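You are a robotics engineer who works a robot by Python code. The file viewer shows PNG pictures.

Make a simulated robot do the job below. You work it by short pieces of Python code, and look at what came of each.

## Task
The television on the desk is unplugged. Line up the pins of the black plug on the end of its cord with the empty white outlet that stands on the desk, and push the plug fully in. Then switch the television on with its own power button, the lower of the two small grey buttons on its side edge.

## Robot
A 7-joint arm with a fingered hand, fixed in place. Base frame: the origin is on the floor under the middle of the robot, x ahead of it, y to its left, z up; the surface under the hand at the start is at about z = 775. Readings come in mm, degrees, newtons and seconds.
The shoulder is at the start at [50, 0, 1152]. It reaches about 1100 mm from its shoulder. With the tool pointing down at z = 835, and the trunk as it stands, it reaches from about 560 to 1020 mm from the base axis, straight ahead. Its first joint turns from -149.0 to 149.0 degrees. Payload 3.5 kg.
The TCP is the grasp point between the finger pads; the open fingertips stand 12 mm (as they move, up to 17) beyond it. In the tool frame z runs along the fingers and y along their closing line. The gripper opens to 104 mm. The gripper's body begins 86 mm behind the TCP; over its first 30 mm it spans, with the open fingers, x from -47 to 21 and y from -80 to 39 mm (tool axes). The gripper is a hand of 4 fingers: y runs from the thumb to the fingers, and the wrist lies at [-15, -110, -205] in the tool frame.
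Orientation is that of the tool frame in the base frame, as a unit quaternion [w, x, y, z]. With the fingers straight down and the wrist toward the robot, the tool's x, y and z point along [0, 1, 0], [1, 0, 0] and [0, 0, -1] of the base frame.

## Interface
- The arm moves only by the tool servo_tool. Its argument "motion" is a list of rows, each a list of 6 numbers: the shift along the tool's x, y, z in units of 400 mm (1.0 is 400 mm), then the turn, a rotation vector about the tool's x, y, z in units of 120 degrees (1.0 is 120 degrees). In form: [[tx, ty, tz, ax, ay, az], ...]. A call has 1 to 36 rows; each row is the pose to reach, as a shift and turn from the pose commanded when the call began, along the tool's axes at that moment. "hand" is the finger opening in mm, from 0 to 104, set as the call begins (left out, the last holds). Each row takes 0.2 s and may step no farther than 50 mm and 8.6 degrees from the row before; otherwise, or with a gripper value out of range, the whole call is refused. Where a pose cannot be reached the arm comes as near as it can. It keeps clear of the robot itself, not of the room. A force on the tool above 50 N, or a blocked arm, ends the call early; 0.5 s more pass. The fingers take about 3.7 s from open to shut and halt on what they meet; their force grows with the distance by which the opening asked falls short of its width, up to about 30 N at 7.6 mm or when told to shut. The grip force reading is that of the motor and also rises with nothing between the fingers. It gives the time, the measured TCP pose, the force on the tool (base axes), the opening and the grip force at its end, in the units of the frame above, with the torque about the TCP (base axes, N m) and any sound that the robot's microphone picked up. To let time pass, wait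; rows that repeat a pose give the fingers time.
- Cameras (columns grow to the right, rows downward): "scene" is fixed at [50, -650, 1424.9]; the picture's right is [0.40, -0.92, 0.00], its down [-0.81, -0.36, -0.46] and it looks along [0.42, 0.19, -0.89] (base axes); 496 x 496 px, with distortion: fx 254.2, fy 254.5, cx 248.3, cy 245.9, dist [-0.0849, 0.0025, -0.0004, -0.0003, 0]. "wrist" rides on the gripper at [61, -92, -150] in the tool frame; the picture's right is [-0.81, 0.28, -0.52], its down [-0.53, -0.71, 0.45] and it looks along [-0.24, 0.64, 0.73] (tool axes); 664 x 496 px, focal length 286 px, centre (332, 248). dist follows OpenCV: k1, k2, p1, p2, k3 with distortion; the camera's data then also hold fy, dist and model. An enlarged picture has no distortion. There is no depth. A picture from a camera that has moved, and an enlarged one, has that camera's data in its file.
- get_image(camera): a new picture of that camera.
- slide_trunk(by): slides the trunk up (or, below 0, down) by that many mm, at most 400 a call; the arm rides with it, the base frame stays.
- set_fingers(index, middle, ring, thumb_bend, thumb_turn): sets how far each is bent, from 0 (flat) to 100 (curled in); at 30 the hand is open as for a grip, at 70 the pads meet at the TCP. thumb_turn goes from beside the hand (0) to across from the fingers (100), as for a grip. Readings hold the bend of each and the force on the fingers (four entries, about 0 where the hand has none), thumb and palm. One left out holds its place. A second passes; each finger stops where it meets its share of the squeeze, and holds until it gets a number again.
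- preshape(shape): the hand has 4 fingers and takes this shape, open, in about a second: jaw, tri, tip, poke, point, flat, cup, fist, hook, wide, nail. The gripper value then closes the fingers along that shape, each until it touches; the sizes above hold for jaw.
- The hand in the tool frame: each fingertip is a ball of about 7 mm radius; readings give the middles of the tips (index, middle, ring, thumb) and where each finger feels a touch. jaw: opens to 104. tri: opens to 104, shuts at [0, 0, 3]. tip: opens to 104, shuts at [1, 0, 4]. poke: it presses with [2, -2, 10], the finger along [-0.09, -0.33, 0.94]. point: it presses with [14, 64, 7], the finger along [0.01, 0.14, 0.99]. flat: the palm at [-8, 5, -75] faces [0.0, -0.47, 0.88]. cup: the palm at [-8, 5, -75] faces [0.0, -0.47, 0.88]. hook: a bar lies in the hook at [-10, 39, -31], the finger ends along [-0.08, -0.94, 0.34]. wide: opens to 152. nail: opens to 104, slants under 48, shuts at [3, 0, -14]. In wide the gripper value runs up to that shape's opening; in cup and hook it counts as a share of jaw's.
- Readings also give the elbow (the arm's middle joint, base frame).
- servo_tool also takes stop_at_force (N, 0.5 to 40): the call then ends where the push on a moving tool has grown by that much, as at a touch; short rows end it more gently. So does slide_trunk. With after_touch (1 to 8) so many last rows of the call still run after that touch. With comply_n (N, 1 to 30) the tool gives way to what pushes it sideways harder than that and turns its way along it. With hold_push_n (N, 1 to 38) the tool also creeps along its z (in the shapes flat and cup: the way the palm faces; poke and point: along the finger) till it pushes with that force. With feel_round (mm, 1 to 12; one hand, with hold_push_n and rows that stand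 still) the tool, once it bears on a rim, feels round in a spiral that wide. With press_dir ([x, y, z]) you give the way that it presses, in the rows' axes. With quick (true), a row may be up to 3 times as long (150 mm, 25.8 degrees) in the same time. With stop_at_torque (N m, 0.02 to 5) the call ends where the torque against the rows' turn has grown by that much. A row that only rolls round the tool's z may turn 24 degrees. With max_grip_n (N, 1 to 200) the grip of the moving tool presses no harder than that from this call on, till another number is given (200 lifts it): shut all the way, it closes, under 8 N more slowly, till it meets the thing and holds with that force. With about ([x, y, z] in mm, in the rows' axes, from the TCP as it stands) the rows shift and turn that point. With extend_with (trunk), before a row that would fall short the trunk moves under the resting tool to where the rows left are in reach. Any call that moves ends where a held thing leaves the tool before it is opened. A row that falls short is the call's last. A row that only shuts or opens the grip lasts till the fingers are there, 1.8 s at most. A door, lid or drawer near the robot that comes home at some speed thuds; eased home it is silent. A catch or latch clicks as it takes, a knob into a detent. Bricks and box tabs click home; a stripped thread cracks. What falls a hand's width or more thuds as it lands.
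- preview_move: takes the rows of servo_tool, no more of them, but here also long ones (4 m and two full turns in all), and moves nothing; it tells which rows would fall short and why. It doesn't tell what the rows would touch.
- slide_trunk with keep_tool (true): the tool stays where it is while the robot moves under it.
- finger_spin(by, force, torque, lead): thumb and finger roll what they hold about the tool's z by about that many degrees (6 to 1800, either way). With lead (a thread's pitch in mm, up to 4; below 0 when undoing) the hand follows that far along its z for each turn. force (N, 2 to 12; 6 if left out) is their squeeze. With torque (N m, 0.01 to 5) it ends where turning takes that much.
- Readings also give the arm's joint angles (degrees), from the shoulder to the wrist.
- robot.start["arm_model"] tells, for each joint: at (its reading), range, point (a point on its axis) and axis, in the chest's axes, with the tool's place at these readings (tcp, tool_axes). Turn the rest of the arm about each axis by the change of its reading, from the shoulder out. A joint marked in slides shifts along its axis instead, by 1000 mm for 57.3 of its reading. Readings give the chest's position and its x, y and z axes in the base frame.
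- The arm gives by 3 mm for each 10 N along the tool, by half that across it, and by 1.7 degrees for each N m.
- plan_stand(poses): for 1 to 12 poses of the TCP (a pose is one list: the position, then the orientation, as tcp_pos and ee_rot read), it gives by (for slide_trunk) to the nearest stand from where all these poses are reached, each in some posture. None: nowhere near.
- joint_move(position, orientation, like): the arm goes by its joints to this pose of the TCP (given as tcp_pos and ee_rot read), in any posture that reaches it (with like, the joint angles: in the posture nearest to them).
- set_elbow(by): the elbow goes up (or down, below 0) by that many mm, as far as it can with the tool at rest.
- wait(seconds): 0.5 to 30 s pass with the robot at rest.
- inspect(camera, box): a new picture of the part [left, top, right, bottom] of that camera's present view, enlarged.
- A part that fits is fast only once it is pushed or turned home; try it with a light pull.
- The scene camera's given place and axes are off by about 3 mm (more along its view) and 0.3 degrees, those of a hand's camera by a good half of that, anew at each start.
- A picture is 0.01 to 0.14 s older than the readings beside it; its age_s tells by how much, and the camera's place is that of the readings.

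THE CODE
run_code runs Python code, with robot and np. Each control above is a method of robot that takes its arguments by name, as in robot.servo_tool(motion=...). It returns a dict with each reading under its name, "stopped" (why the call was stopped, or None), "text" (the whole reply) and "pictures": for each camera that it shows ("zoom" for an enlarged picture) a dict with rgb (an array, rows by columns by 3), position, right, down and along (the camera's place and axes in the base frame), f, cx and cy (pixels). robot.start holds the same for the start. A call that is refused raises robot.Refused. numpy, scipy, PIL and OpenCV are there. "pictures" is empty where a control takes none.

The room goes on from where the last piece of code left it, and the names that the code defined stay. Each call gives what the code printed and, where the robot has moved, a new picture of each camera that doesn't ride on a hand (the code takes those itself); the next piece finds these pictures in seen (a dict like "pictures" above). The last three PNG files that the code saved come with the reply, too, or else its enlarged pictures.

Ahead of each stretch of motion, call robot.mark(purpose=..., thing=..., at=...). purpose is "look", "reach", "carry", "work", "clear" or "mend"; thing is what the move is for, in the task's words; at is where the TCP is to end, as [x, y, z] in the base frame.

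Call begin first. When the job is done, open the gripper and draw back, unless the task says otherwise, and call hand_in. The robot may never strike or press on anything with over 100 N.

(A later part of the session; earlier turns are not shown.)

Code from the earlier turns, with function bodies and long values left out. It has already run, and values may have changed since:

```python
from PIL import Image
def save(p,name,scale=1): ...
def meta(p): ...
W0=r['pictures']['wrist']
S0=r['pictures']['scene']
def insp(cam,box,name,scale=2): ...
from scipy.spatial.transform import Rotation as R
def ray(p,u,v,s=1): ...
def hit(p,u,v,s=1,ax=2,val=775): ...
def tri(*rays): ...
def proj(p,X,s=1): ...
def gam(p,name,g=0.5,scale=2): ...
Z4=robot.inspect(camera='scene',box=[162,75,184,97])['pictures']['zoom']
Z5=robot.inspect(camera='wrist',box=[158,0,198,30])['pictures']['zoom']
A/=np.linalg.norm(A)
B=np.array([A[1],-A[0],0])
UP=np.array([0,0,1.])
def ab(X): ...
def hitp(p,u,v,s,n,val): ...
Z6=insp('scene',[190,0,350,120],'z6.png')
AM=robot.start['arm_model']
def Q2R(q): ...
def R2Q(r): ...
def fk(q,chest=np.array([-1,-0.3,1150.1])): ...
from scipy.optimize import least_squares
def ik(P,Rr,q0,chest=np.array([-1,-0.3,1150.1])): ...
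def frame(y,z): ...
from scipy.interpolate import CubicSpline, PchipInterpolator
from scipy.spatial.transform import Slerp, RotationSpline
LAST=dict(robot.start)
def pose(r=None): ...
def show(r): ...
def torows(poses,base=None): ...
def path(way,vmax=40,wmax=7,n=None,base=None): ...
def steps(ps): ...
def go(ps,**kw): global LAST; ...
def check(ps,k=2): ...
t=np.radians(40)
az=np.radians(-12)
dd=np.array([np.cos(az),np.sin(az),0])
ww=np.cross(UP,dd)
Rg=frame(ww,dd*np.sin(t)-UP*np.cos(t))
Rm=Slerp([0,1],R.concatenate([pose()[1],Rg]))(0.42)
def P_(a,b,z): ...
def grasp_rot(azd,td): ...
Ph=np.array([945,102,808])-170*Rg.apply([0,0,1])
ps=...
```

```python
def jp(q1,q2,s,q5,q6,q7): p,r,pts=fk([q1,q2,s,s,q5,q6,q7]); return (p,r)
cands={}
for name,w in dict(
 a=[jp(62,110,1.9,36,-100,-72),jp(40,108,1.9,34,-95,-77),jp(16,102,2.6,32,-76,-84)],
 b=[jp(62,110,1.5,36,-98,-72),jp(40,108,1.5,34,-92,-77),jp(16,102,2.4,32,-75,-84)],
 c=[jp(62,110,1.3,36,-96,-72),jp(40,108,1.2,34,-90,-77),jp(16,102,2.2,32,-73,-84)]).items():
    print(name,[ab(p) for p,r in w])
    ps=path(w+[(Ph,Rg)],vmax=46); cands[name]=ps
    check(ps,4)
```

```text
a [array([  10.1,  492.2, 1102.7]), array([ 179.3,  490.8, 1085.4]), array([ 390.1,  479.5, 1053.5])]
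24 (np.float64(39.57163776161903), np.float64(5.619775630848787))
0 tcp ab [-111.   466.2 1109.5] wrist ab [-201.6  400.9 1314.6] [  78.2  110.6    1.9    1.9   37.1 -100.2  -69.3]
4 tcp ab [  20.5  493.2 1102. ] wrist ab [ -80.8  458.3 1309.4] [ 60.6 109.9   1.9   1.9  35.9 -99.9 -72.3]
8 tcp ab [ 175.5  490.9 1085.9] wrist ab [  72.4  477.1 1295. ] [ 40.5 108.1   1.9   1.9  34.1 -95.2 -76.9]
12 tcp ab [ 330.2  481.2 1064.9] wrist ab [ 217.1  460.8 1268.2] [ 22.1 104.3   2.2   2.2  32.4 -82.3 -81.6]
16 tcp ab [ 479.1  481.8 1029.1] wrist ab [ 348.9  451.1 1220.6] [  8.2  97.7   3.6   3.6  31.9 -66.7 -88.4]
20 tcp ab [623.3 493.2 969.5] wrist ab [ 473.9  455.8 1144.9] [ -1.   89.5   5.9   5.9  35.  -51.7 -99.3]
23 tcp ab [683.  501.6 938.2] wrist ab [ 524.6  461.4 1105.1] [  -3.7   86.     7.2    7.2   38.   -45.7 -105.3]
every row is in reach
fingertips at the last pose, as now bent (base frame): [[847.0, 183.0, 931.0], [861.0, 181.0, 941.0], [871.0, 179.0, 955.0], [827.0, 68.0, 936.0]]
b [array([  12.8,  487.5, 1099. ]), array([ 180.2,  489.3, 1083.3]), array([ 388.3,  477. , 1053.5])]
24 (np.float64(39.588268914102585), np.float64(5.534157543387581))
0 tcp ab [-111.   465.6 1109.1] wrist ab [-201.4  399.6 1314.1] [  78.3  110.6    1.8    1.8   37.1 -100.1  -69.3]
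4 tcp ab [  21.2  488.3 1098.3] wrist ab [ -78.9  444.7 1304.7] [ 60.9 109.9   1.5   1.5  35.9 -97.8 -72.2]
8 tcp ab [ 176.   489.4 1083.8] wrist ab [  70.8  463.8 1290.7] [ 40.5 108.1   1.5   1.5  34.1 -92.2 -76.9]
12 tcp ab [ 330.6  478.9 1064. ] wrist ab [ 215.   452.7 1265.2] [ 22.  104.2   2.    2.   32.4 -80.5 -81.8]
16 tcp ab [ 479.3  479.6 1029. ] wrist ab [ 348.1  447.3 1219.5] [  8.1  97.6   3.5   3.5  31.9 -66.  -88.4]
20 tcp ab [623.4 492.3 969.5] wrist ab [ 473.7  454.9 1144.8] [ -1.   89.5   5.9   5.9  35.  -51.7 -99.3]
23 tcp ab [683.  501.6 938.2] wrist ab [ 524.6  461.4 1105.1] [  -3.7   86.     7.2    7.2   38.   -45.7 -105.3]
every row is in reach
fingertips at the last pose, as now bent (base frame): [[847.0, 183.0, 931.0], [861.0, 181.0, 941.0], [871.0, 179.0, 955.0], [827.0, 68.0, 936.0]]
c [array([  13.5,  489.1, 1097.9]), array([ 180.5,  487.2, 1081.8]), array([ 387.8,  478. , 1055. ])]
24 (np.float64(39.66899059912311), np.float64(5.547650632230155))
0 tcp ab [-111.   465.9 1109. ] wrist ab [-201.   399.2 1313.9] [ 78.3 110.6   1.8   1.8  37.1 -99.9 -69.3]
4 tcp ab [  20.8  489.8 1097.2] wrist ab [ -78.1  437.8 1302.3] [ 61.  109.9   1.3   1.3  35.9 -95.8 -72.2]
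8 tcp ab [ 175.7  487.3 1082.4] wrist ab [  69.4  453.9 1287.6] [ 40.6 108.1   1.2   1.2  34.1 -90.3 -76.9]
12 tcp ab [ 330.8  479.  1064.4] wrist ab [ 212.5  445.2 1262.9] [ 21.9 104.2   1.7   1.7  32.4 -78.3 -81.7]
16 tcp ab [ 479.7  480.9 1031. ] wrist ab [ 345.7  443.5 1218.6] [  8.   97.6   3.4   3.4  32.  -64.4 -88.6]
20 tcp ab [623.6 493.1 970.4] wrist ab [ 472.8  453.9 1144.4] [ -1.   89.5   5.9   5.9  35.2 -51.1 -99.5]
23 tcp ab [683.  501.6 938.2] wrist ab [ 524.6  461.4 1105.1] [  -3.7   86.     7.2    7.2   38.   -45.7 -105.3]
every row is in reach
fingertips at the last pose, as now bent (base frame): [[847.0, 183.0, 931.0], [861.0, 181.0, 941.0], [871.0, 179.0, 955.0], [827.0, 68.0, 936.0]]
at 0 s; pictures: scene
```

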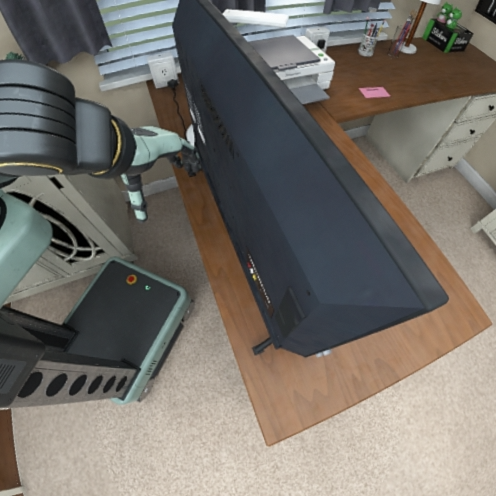

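```python
w=[jp(62,110,1.3,36,-99,-72),jp(40,108,1.2,34,-93,-77),jp(16,102,2.2,32,-74,-84)]
print([ab(p) for p,r in w])
ps=path(w+[(Ph,Rg)],vmax=46)
tx=robot.preview_move(motion=torows(ps))['text']; print(tx)
if 'every row' in tx:
    robot.mark(purpose='reach',thing='black plug',at=[float(v) for v in Ph])
    r=go(ps,hand=70)
    W1=robot.get_image(camera='wrist')['pictures']['wrist']; save(W1,'w1.png',1.5); print(meta(W1))
    print(proj(W1,[945,102,808]),proj(W1,P_(797,572,840)))
```

```text
[array([  15.3,  477.3, 1096.1]), array([ 178.6,  475.5, 1079.3]), array([ 386.4,  474.5, 1053.5])]
every row is in reach
fingertips at the last pose, as now bent (base frame): [[847.0, 183.0, 931.0], [861.0, 181.0, 941.0], [871.0, 179.0, 955.0], [827.0, 68.0, 936.0]]
{'stopped': None, 'time': 6.1, 'tcp_pos': [836.8, 125.3, 936.3], 'ee_rot': [0.34, 0.095, 0.935, -0.035], 'force': [0.0, -0.8, -0.7], 'moment': [0.02, 0.02, 0.02], 'grip_width': 73.2, 'grasp_force': 0.1, 'shape': 'jaw', 'bend': [43.0, 43.0, 43.0, 41.0, 99.0], 'finger forces': [0.1, 0.1, 0.1, 0.0, 0.1, 0.0], 'fingertips': [[6.4, 41.5, 3.7], [-11.4, 42.1, 4.6], [-26.8, 42.9, 0.4], [0.0, -42.6, 4.0]], 'joint angles': [-3.6, 85.8, 7.2, 7.2, 38.3, -45.9, -105.7], "joints allow a turn about the tool's z of": [40.0, -110.0], 'chest position': [-0.8, 1.0, 1150.6]}
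{'position': [679.2, 64.5, 1011.7], 'right': [0.3394, 0.2093, 0.917], 'down': [0.5416, -0.8406, -0.0085], 'along': [0.7691, 0.4996, -0.3986], 'f': 286.1, 'cx': 332.0, 'cy': 248.0, 'age_s': 0.051}
[[248.6 355.3]] [[297.8 317.9]]
at 6 s; pictures: scene, w1.png
```

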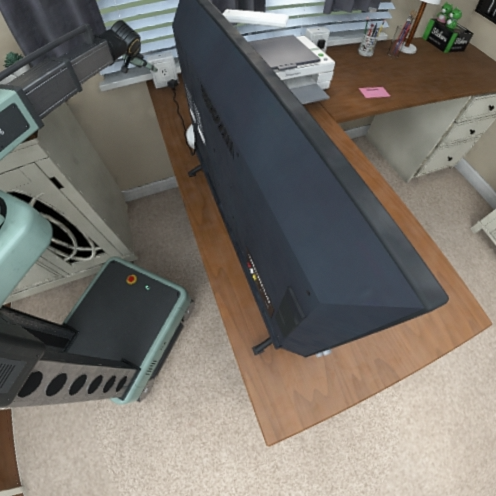

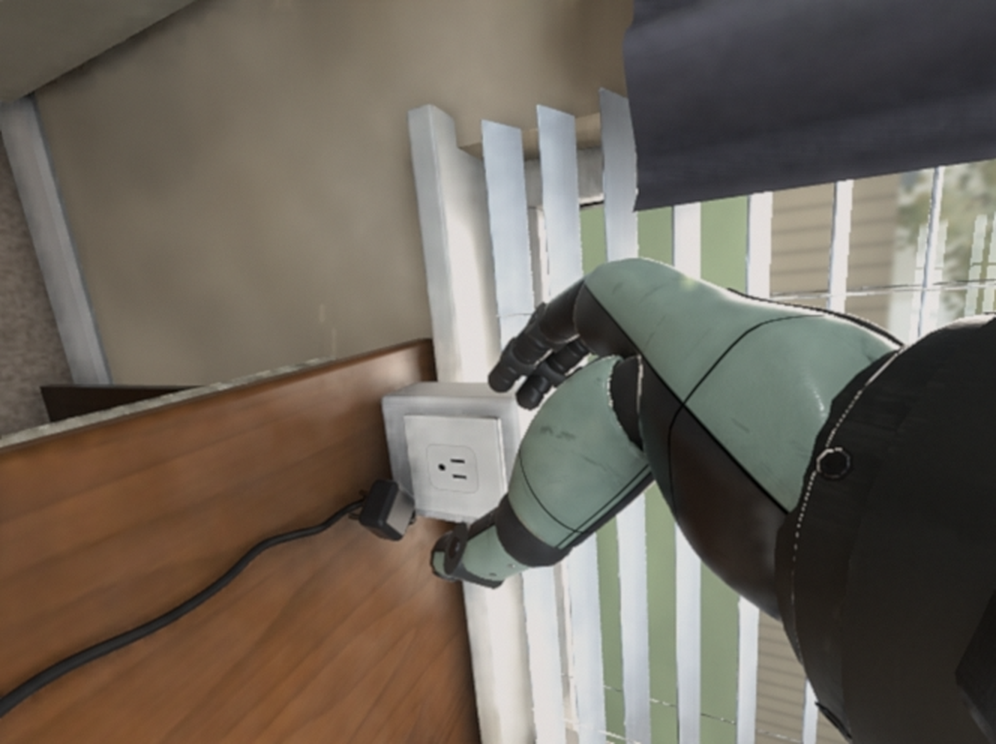

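```python
Y1=robot.inspect(camera='wrist',box=[205,305,295,373])['pictures']['zoom']; gam(Y1,'y1.png',0.55,scale=2)
Y2=robot.inspect(camera='wrist',box=[240,255,370,353])['pictures']['zoom']; save(Y2,'y2.png',2)
Image.open('y1.png').rotate(75,Image.BICUBIC,expand=False).save('y1r.png')
```

```text
at 6 s; pictures: y1.png, y2.png, y1r.png
```

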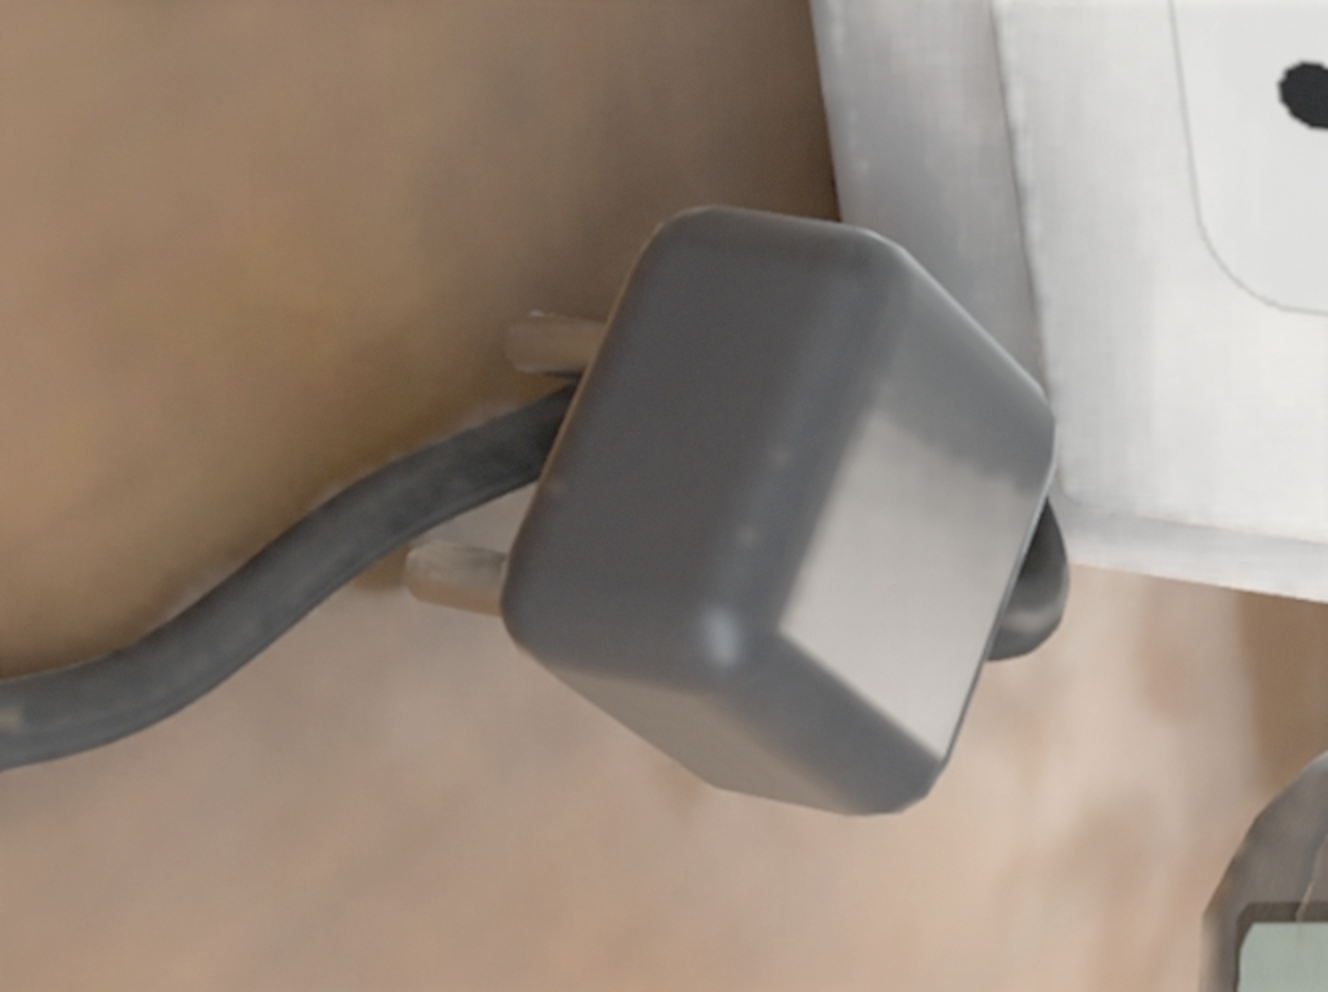

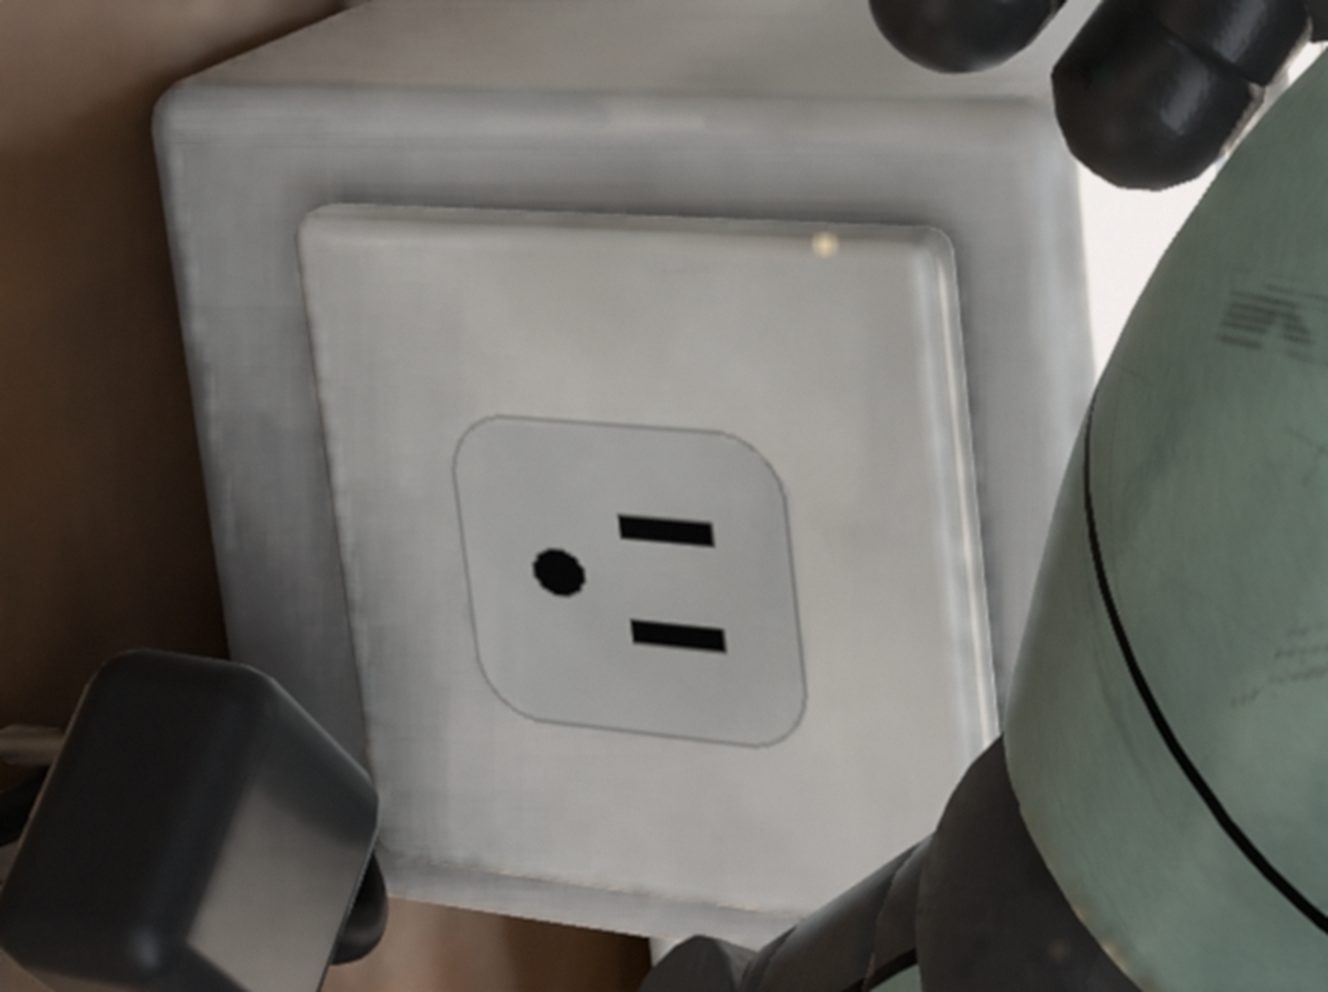

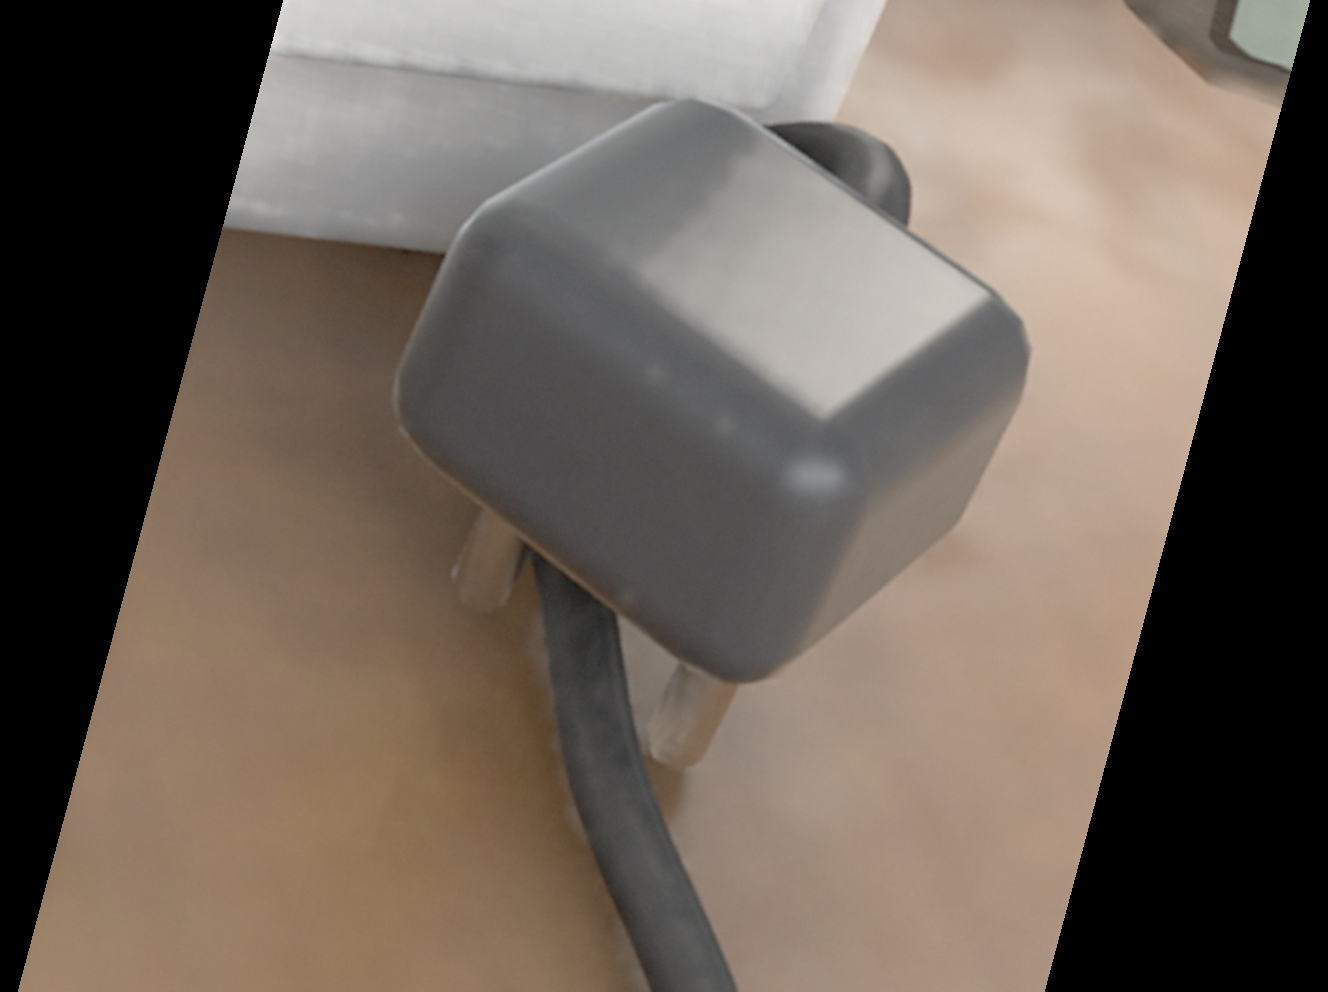

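```python
for n,(a_,b_) in dict(sl=((248,137),(666,530)),sr=((314,124),(678,636)),g=((305,215),(559,572))).items():
    X,e=tri(ray(Z4,*a_,2),ray(Y2,*b_,2)); print(n,X,ab(X),e)
print('bottom edge',ab(hit(Y2,156,160,2)),ab(hit(Y2,229,650,2)))
print('pins',hit(Y1,530,343,2),hit(Y1,428,570,2))
print('pins tri',tri(ray(Y1,530,343,2),ray(Z4,489,592,2)),tri(ray(Y1,428,570,2),ray(Z4,560,610,2)))
print('corner highlight',tri(ray(Y1,722,640,2),ray(Z4,492,455,2)))
for z in (812,816,820):
    print(z,[hit(Y1,u,v,2,val=z)[:2] for u,v in [(782,630),(940,757),(880,410),(1040,490)]])
```

```text
sl [980.3 173.  837.5] [817.9 567.4 837.5] [1.52, 1.52]
sr [988.3 162.5 838.4] [816.2 580.5 838.4] [1.61, 1.61]
g [984.8 168.  822. ] [817.6 574.1 822. ] [1.24, 1.24]
bottom edge [811.9 520.3 775. ] [812.2 586.9 775. ]
pins [956.8 131.6 775. ] [955.  112.6 775. ]
pins tri (array([970.5, 135. , 762.7]), [0.5, 0.5]) (array([966.2, 114.6, 765.4]), [0.07, 0.07])
corner highlight (array([954.4, 111.1, 803.7]), [0.98, 0.98])
812 [array([951.6, 111.8]), array([976.8, 108.7]), array([954.6, 129.4]), array([979.2, 130.6])]
816 [array([946.1, 110.9]), array([970.9, 107.8]), array([949.1, 128.1]), array([973.2, 129.2])]
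820 [array([940.7, 109.9]), array([964.9, 106.9]), array([943.6, 126.8]), array([967.2, 127.9])]
at 6 s; pictures: none, as the robot has not moved
```

```python
from scipy.spatial import ConvexHull
silY1=[(715,205),(790,216),(860,228),(900,248),(970,322),(1040,397),(1055,430),(1050,480),(1020,570),(980,680),(945,765),(925,798),(880,814),(850,814),(790,802),(720,786),(660,748),(590,698),(525,650),(501,608),(512,555),(545,470),(600,335),(635,260),(670,220)]
silZ4=[(480,334),(440,357),(400,381),(372,402),(369,425),(376,470),(385,505),(440,528),(490,549),(520,550),(570,519),(615,488),(623,465),(614,420),(603,383),(560,360),(520,343)]
silZ5=[(235,5),(229,70),(245,112),(320,183),(400,250),(470,308),(520,320),(620,318),(690,316),(722,295),(738,220),(749,150),(735,105),(690,60)]
def sil_res(p,pts,s,C,Rb,h,rad,off=(0,0)):
    cs=np.array([[i,j,k] for i in(-1,1) for j in(-1,1) for k in(-1,1)])*(np.array(h)-rad); V=C+Rb.apply(cs)
    o=np.array(p['position']); ax=C-o; D=np.linalg.norm(ax); ax/=D; e1=np.cross(ax,[0,0,1.]); e1/=np.linalg.norm(e1); e2=np.cross(ax,e1)
    def pr(d): d=np.atleast_2d(d); return np.c_[d@e1,d@e2]/(d@ax)[:,None]*D
    v2=pr(V-o); H=ConvexHull(v2); poly=v2[H.vertices]
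    q=pr(np.array([ray(p,u+off[0],v+off[1],s)[1] for u,v in pts])); out=[]
    for x in q:
        a=poly; b=np.roll(poly,-1,0); tt=np.clip(((x-a)*(b-a)).sum(1)/((b-a)**2).sum(1),0,1)
        dmin=np.linalg.norm(a+(b-a)*tt[:,None]-x,axis=1).min()
        if (H.equations[:,:2]@x+H.equations[:,2]).max()<0: dmin=-dmin
        out.append(dmin-rad)
    return np.array(out)
def pt_res(p,uv,s,X,off=(0,0)):
    o,d=ray(p,uv[0]+off[0],uv[1]+off[1],s); return np.cross(X-o,d)
def f(v,tilt=True):
    C=v[:3]; Rb=R.from_euler('ZYX',v[3:6],degrees=True); h=v[6:9]; rad=v[9]; px,py,pz=v[10:13]
    pL=C+Rb.apply([px,py,-pz]); pR=C+Rb.apply([px,-py,-pz])
    return np.r_[sil_res(Y1,silY1,2,C,Rb,h,rad),0.5*sil_res(Z4,silZ4,2,C,Rb,h,rad,v[13:15]),0.7*sil_res(Z5,silZ5,1.5,C,Rb,h,rad,v[15:17]),
      pt_res(Y1,(527,343),2,pL),pt_res(Y1,(425,570),2,pR),0.4*pt_res(Z4,(489,592),2,pL,v[13:15]),0.4*pt_res(Z4,(560,610),2,pR,v[13:15]),
      0.7*pt_res(Z5,(368,337),1.5,pL,v[15:17]),0.7*pt_res(Z5,(520,464),1.5,pR,v[15:17]),(pL[2]+pR[2])/2-775]
s=least_squares(f,[962,120,803,-5,0,0,18,18,10,4,-5,9.5,28,0,0,0,0]); print(s.x,s.cost); PF=s.x
```

```text
[958.2 121.8 804.4  -5.4   4.6  -0.5  19.9  17.7  11.7   5.9  -0.5   9.5
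  29.4 -39.3 -20.7   2.8  48.1] 1.1884193523035076
at 6 s; pictures: none, as the robot has not moved
```

```python
robot.mark(purpose='reach',thing='black plug',at=[956,122,808])
r=robot.preshape(shape='tri'); LAST=r; show(r)
W2=robot.get_image(camera='wrist')['pictures']['wrist']; save(W2,'w2.png',1.5)
Z7=insp('scene',[100,20,190,110],'z7.png')
print('cabinet',ab(hit(S0,268,517,2,val=0)),ab(hit(S0,245,400,2,val=0)))
```

```text
{'stopped': None, 'time': 7.0, 'tcp_pos': [836.8, 125.3, 936.4], 'ee_rot': [0.34, 0.095, 0.935, -0.035], 'force': [0.3, -0.9, 0.1], 'moment': [0.02, -0.03, 0.02], 'grip_width': 97.1, 'grasp_force': 0.1, 'shape': 'tri', 'bend': [31.0, 30.0, 92.0, 34.0, 98.0], 'finger forces': [0.0, 0.0, 0.0, 0.0, 0.0, 0.0], 'fingertips': [[9.3, 56.3, 4.3], [-9.8, 59.9, 3.4], [-25.2, -7.3, -50.7], [0.3, -59.0, 2.1]], 'joint angles': [-3.6, 85.8, 7.2, 7.2, 38.3, -45.9, -105.7], 'chest position': [-0.8, 1.1, 1150.6]}
z7.png {'position': [50.0, -650.0, 1424.9], 'right': [0.4011, -0.916, 0.0], 'down': [-0.8117, -0.3554, -0.4635], 'along': [0.4246, 0.1859, -0.8861], 'f': 1094.5, 'cx': 737.9, 'cy': 1098.1, 'age_s': 0.086} (496, 496, 3)
cabinet [450.4  63.    0. ] [947.3  55.5   0. ]
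at 8 s; pictures: scene, w2.png, z7.png
```

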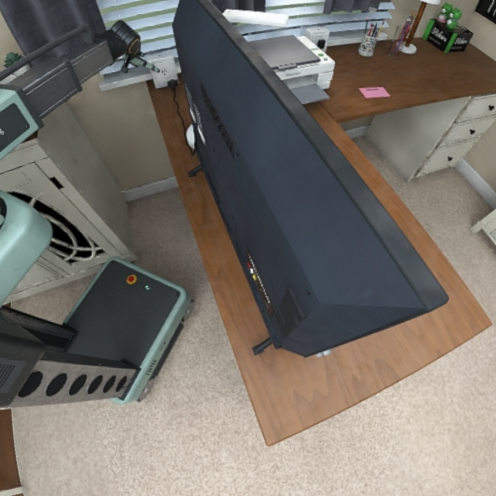

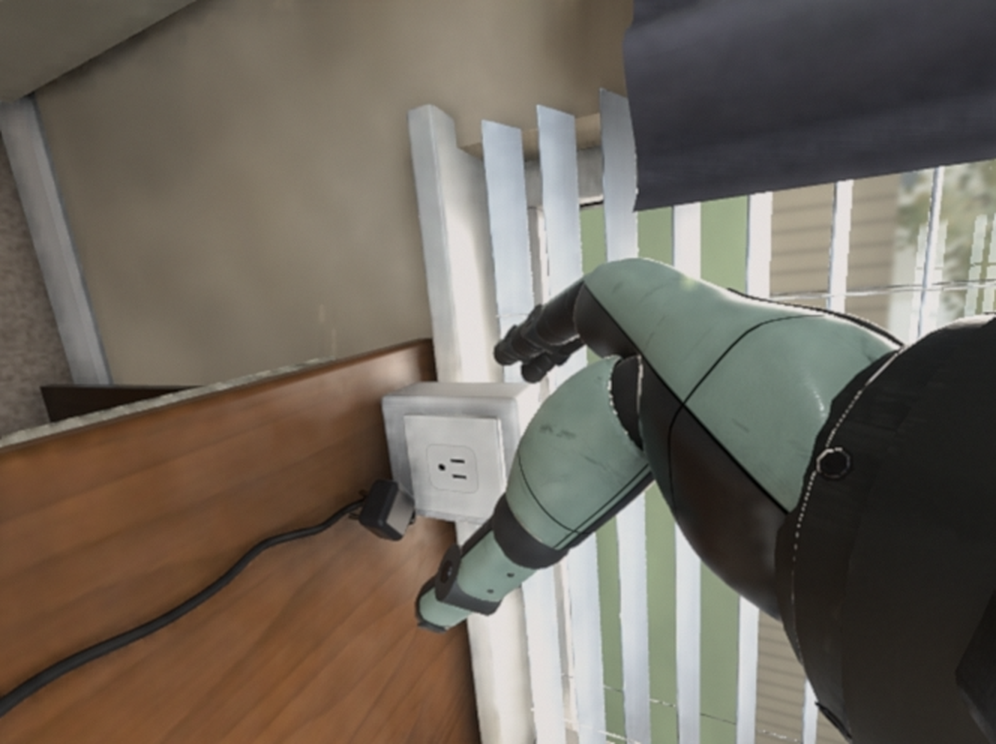

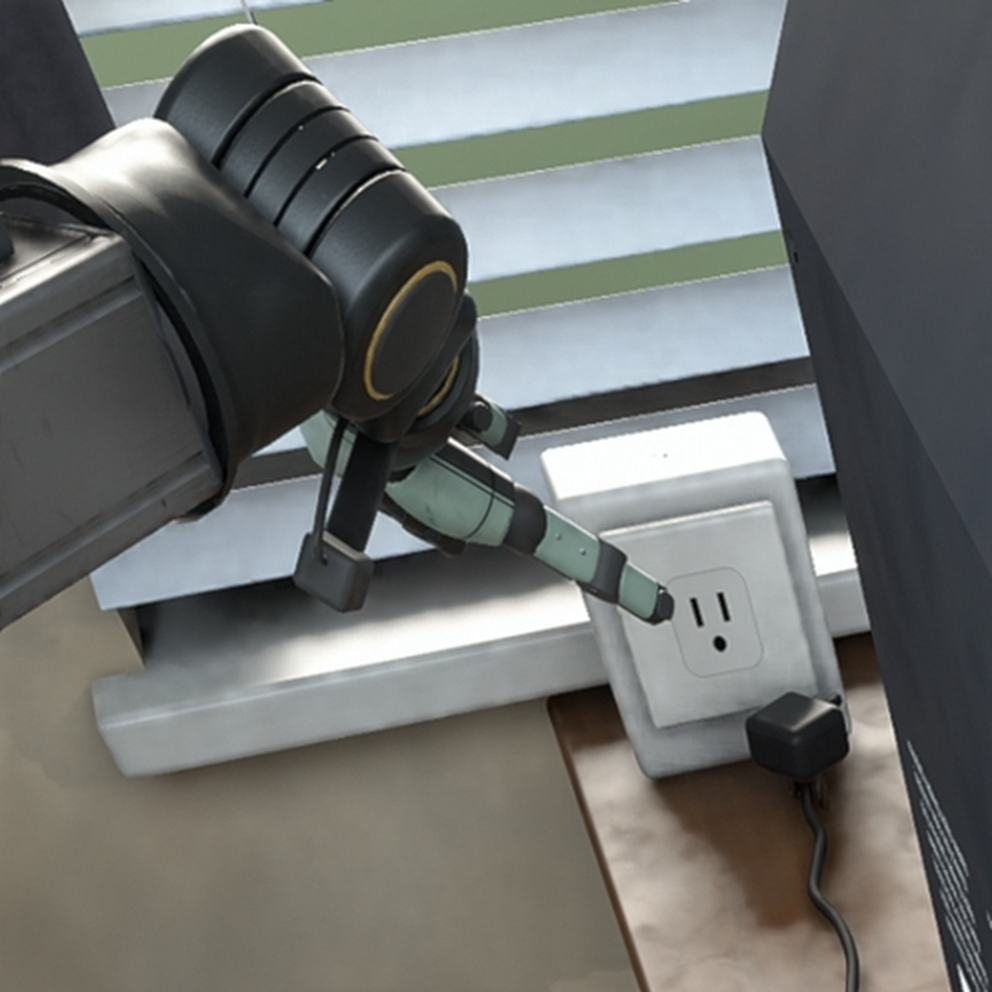

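```python
def zoom_at(X,half_mm,name,g=0.6,cam='wrist'):
    W=robot.get_image(camera=cam)['pictures'][cam]
    u,v=proj(W,X)[0]; D=(np.array(X)-np.array(W['position']))@np.array(W['along']); h=half_mm*W['f']/D
    H,Wd=W['rgb'].shape[:2]; k=Wd/H
    box=[int(max(0,u-h*k)),int(max(0,v-h)),int(min(Wd,u+h*k)),int(min(H,v+h))]
    Z=robot.inspect(camera=cam,box=box)['pictures']['zoom']; gam(Z,name,g,2); Z['tcp']=pose(); return Z
r=robot.slide_trunk(by=-75); LAST=r; show(r)
Y3=zoom_at(PF[:3],42,'y3.png'); Y4=zoom_at(P_(806,572,840),55,'y4.png',1)
```

```text
{'stopped': None, 'time': 10.9, 'tcp_pos': [837.3, 125.9, 862.1], 'ee_rot': [0.34, 0.096, 0.935, -0.035], 'force': [0.0, 0.6, 0.0], 'moment': [-0.01, -0.03, -0.01], 'grip_width': 95.8, 'grasp_force': 0.0, 'shape': 'tri', 'bend': [31.0, 30.0, 95.0, 34.0, 97.0], 'finger forces': [0.0, 0.0, 0.0, 0.0, 0.0, 0.0], 'fingertips': [[9.1, 57.9, 3.2], [-9.8, 59.9, 3.4], [-24.9, -7.4, -54.8], [0.3, -59.0, 2.1]], 'joint angles': [-3.6, 85.9, 7.2, 7.2, 38.3, -45.9, -105.7], 'chest position': [-0.4, 0.5, 1075.1]}
at 12 s; pictures: scene, y3.png, y4.png
```

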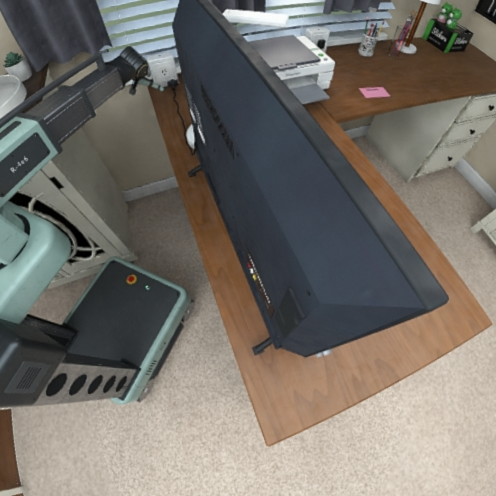

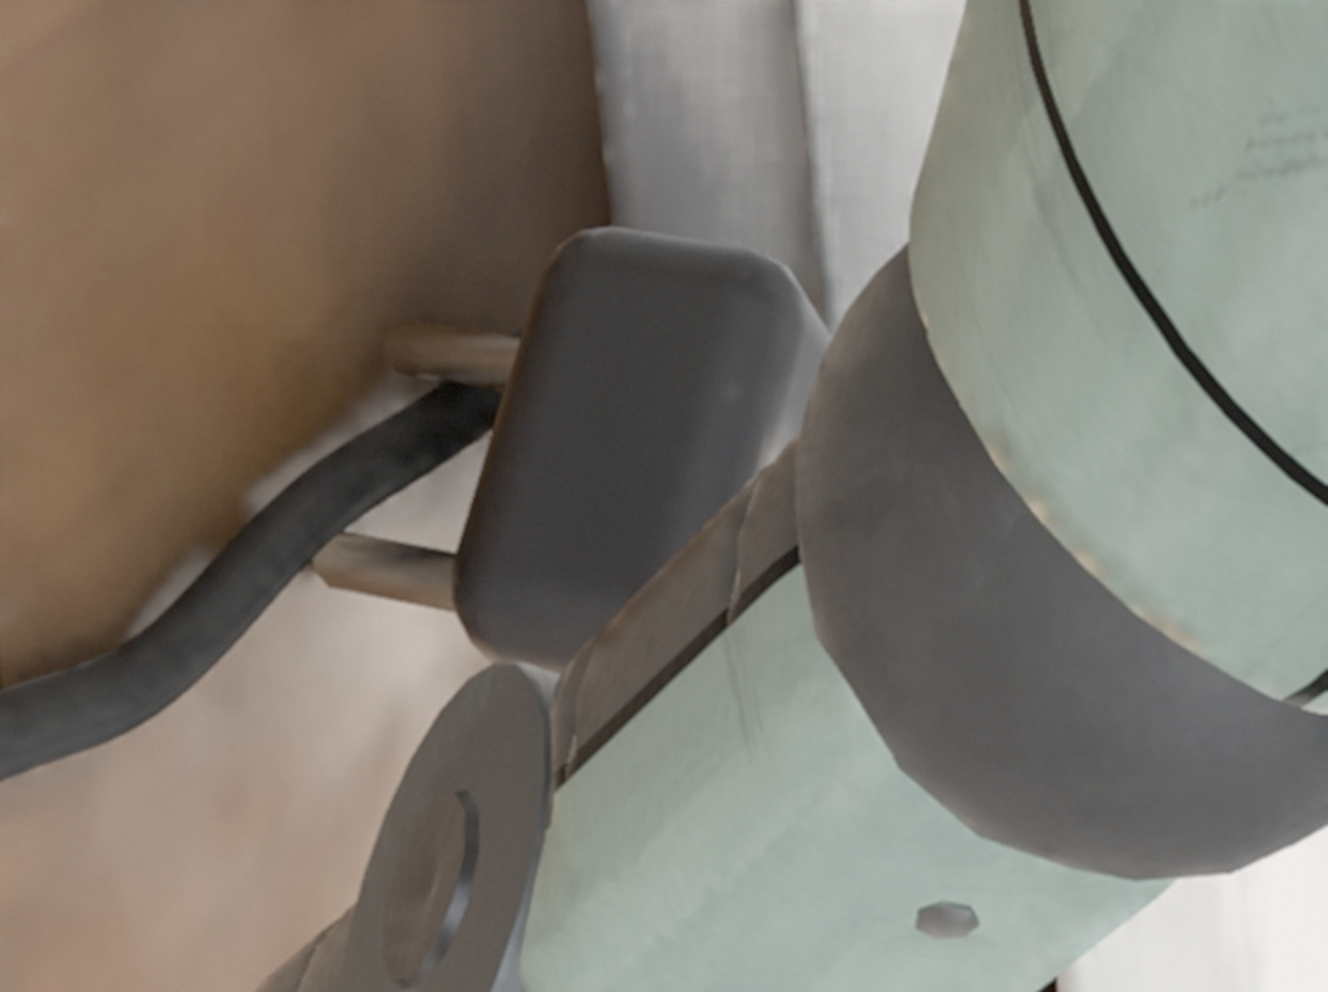

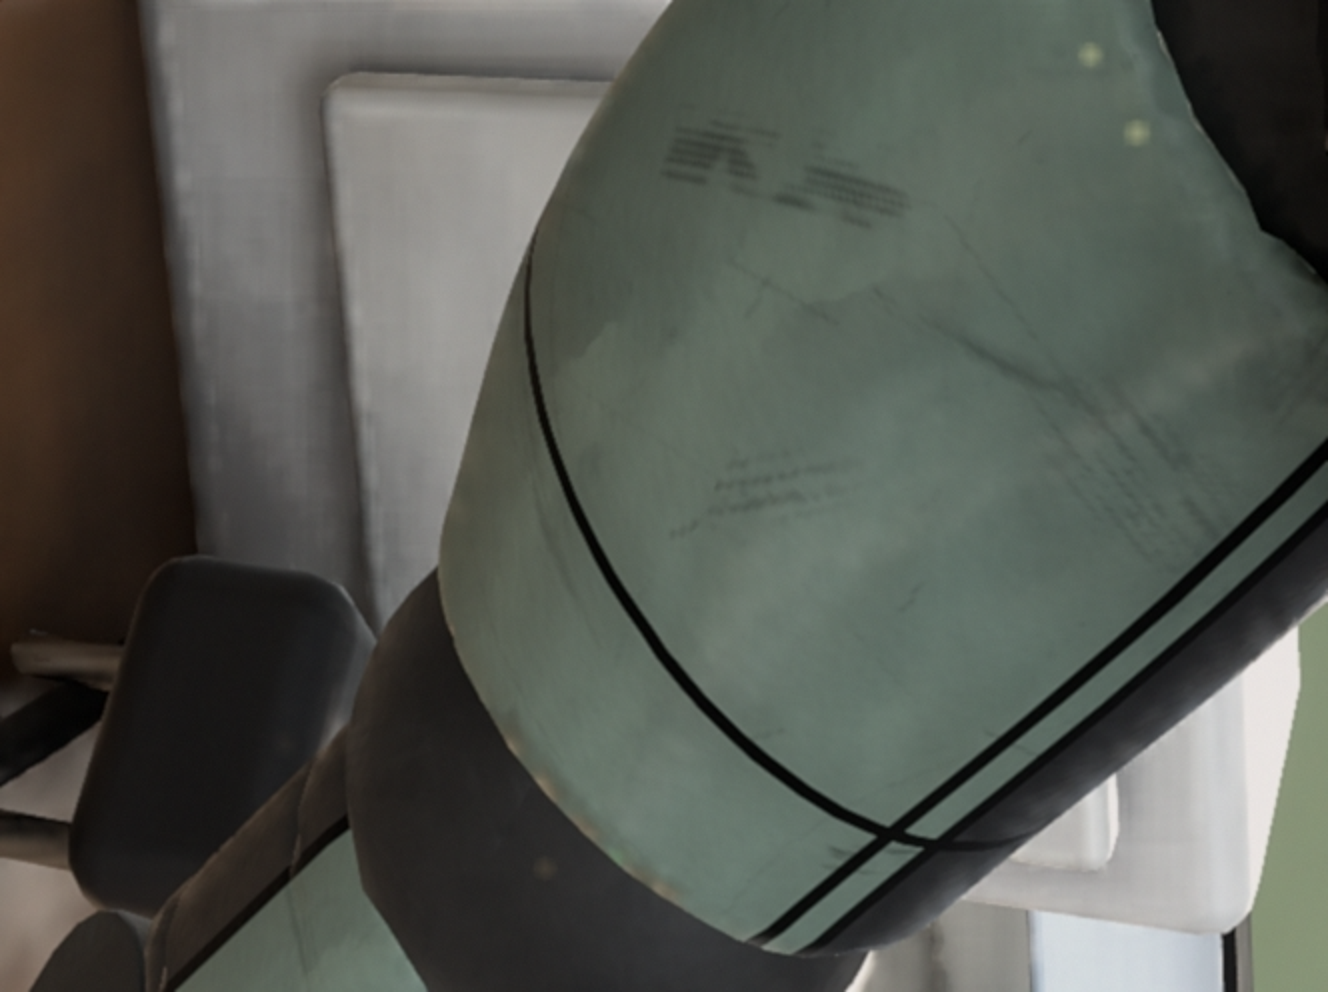

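```python
silY3=[(612,226),(680,238),(745,251),(785,268),(820,320),(578,232),(545,275),(520,338),(490,440),(457,555),(454,600),(470,642),(490,658)]
def f(v,upright=False):
    C=v[:3]; Rb=R.from_euler('ZYX',v[3:6],degrees=True); h=v[6:9]; rad=v[9]; px,py,pz=v[10:13]
    pL=C+Rb.apply([px,py,-pz]); pR=C+Rb.apply([px,-py,-pz])
    return np.r_[sil_res(Y1,silY1,2,C,Rb,h,rad),0.5*sil_res(Z4,silZ4,2,C,Rb,h,rad,v[13:15]),0.7*sil_res(Z5,silZ5,1.5,C,Rb,h,rad,v[15:17]),
      sil_res(Y3,silY3,2,C,Rb,h,rad,v[17:19]),pt_res(Y3,(402,347),2,pL,v[17:19]),pt_res(Y3,(328,558),2,pR,v[17:19]),v[17:19]/25,
      pt_res(Y1,(527,343),2,pL),pt_res(Y1,(425,570),2,pR),0.4*pt_res(Z4,(489,592),2,pL,v[13:15]),0.4*pt_res(Z4,(560,610),2,pR,v[13:15]),
      0.7*pt_res(Z5,(368,337),1.5,pL,v[15:17]),0.7*pt_res(Z5,(520,464),1.5,pR,v[15:17]),((pL[2]+pR[2])/2-775)*0.1, v[4:6]*(10 if upright else 0)]
for up in (True,False):
    s=least_squares(f,np.r_[PF[:17],0,0],args=(up,)); print(s.x,s.cost)
PF=s.x
print('plate corner',tri(ray(Y2,303,218,2),ray(Y4,329,88,2)))
print('base edge',ab(hit(Y4,153,100,2)),ab(hit(Y4,198,540,2)))
for z in (771,773,777): print(z,ab(hit(Y4,175,320,2,val=z)),ab(hit(Y2,192,405,2,val=z)))
```

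```text
[955.3 121.3 806.6  -6.3   0.   -0.   19.   17.7  11.1   5.5  -2.5   9.5
  29.4 -47.4 -23.7  -7.1  34.5   3.2  -2.8] 2.9221958048333763
[954.4 121.  807.3  -5.    5.3  -0.   19.7  17.5  11.6   5.7   0.    9.4
  29.2 -50.1 -24.9  -8.9  31.    8.9  -2. ] 1.4580182871954688
plate corner (array([934.4, 190.7, 807. ]), [0.02, 0.02])
base edge [815.1 530.8 775. ] [814.3 587.6 775. ]
771 [821.6 561.8 771. ] [816.7 555.  771. ]
773 [818.1 560.3 773. ] [814.3 554.  773. ]
777 [811.1 557.2 777. ] [809.5 552.  777. ]
at 12 s; pictures: none, as the robot has not moved
```

```python
Rg=grasp_rot(-5.5,33)
G=np.array([953.5,120.5,809]); zt=Rg.apply([0,0,1])
ps=path([(G-46*zt,Rg)],n=10)
print(robot.preview_move(motion=torows(ps))['text'])
r=go(ps,hand=48)
W3=robot.get_image(camera='wrist')['pictures']['wrist']; save(W3,'w3.png',1.5)
Y5=zoom_at(G+[0,5,10],55,'y5.png')
```

```text
every row is in reach
fingertips at the last pose, as now bent (base frame): [[927.0, 181.0, 840.0], [943.0, 180.0, 849.0], [918.0, 116.0, 907.0], [923.0, 63.0, 846.0]]
{'stopped': None, 'time': 16.9, 'tcp_pos': [926.2, 123.7, 849.5], 'ee_rot': [0.284, 0.047, 0.957, -0.016], 'force': [-0.6, -0.6, 0.7], 'moment': [0.0, -0.02, 0.01], 'grip_width': 47.6, 'grasp_force': 0.1, 'shape': 'tri', 'bend': [51.0, 52.0, 95.0, 51.0, 100.0], 'finger forces': [0.0, 0.0, 0.0, 0.0, 0.0, 0.0], 'fingertips': [[9.5, 31.3, 4.0], [-9.0, 31.3, 4.3], [-24.9, -7.4, -54.8], [-0.5, -32.5, 2.8]], 'joint angles': [-1.7, 86.5, 10.6, 10.6, 40.0, -56.7, -107.5], "joints allow a turn about the tool's z of": [60.0, -100.0], 'chest position': [-0.3, 0.5, 1075.4]}
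at 17 s; pictures: scene, w3.png, y5.png
```

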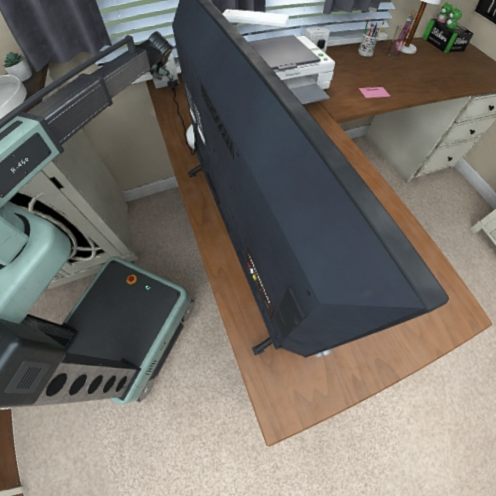

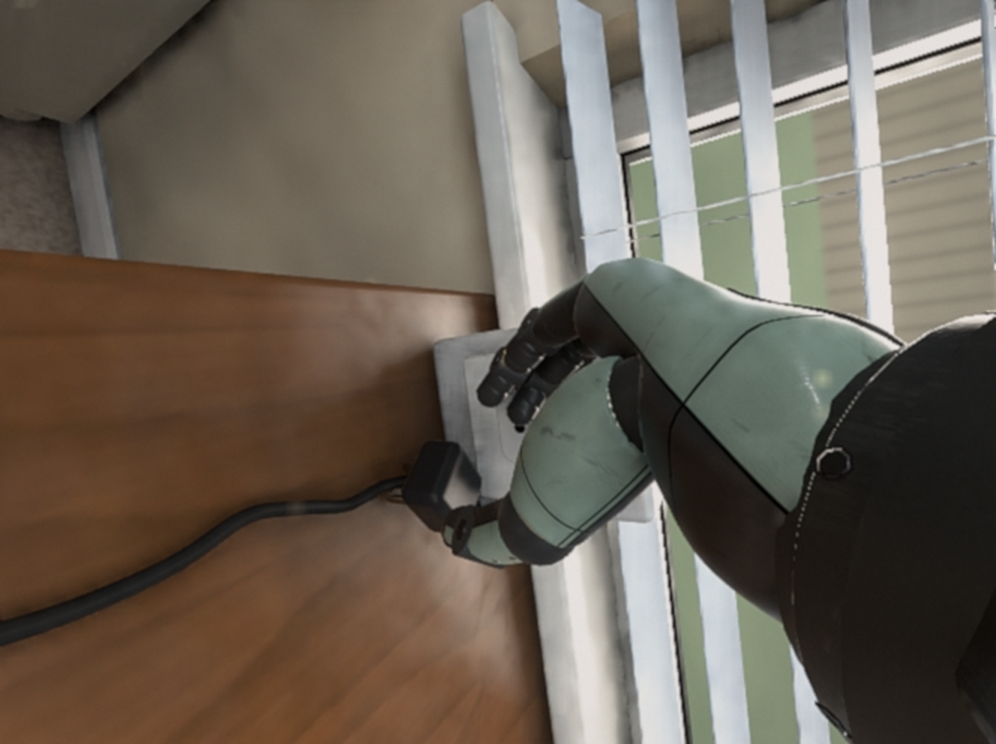

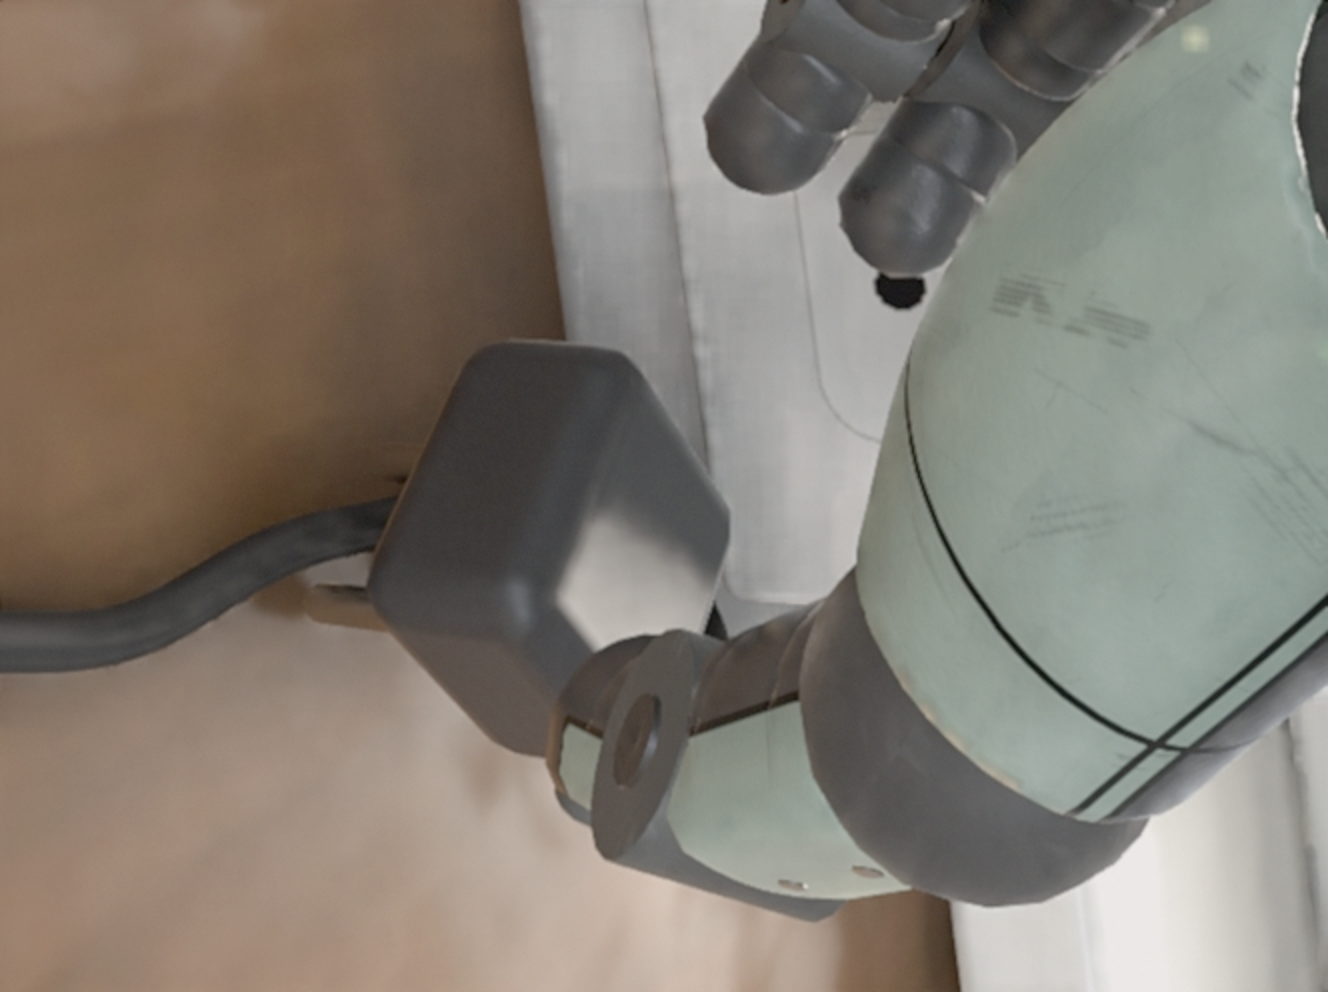

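```python
silY5=[(510,339),(570,341),(615,350),(635,370),(680,437),(722,502),(730,535),(718,590),(475,353),(440,415),(400,495),(375,550),(367,590),(385,628),(440,683),(495,738),(530,754)]
def f(v,upright=False):
    C=v[:3]; Rb=R.from_euler('ZYX',v[3:6],degrees=True); h=v[6:9]; rad=v[9]; px,py,pz=v[10:13]
    pL=C+Rb.apply([px,py,-pz]); pR=C+Rb.apply([px,-py,-pz])
    return np.r_[sil_res(Y1,silY1,2,C,Rb,h,rad,v[19:21]),0.5*sil_res(Z4,silZ4,2,C,Rb,h,rad,v[13:15]),0.7*sil_res(Z5,silZ5,1.5,C,Rb,h,rad,v[15:17]),
      sil_res(Y3,silY3,2,C,Rb,h,rad,v[17:19]),pt_res(Y3,(402,347),2,pL,v[17:19]),pt_res(Y3,(328,558),2,pR,v[17:19]),v[17:21]/12,
      sil_res(Y5,silY5,2,C,Rb,h,rad),pt_res(Y5,(320,603),2,pR),
      pt_res(Y1,(527,343),2,pL,v[19:21]),pt_res(Y1,(425,570),2,pR,v[19:21]),0.4*pt_res(Z4,(489,592),2,pL,v[13:15]),0.4*pt_res(Z4,(560,610),2,pR,v[13:15]),
      0.7*pt_res(Z5,(368,337),1.5,pL,v[15:17]),0.7*pt_res(Z5,(520,464),1.5,pR,v[15:17]),((pL[2]+pR[2])/2-775)*0.1, v[4:6]*(10 if upright else 0)]
for up in (True,False):
    s=least_squares(f,np.r_[PF[:19],0,0],args=(up,)); print(s.x,s.cost)
PF=s.x
X,e=tri(ray(Y2,559,572,2),ray(Y5,900,288,2)); print('ground hole',X,ab(X),e)
P,Rr=pose(); tips=P+Rr.apply(LAST['fingertips']); print(proj(Y5,tips,2), [ab(t) for t in tips])
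for z in (775,777,779): print(z,ab(hit(Y5,521,10,2,val=z)),ab(hit(Y5,565,330,2,val=z)),ab(hit(Y4,175,320,2,val=z)),ab(hit(Y2,192,405,2,val=z)))
```

```text
[956.2 120.6 804.6  -6.7   0.   -0.   19.   17.7  11.    5.3  -2.2   9.6
  29.6 -39.2 -15.    1.9  56.9 -13.2   4.2 -15.3   7.9] 6.503340815971221
[956.6 120.6 804.4  -5.1   5.2   0.   19.8  17.6  11.5   5.6   0.2   9.5
  29.5 -38.3 -14.9   4.3  59.2 -11.3   5.3 -15.6   8.6] 4.383564069067778
ground hole [969.7 162.9 832.3] [803.3 567.1 832.3] [0.36, 0.36]
[[ 788.2  112.6]
 [ 927.4  204.2]
 [1425.5  404. ]
 [ 678.5  729.8]] [array([765.2, 539.9, 840.8]), array([775.2, 552. , 850.7]), array([733.5, 561.9, 909. ]), array([721. , 586.5, 847.6])]
775 [809.8 527.2 775. ] [809.7 573.  775. ] [814.6 558.7 775. ] [811.9 553.  775. ]
777 [807.1 527.1 777. ] [807.1 572.4 777. ] [811.1 557.2 777. ] [809.5 552.  777. ]
779 [804.4 527.  779. ] [804.4 571.8 779. ] [807.5 555.6 779. ] [807.1 550.9 779. ]
at 17 s; pictures: none, as the robot has not moved
```

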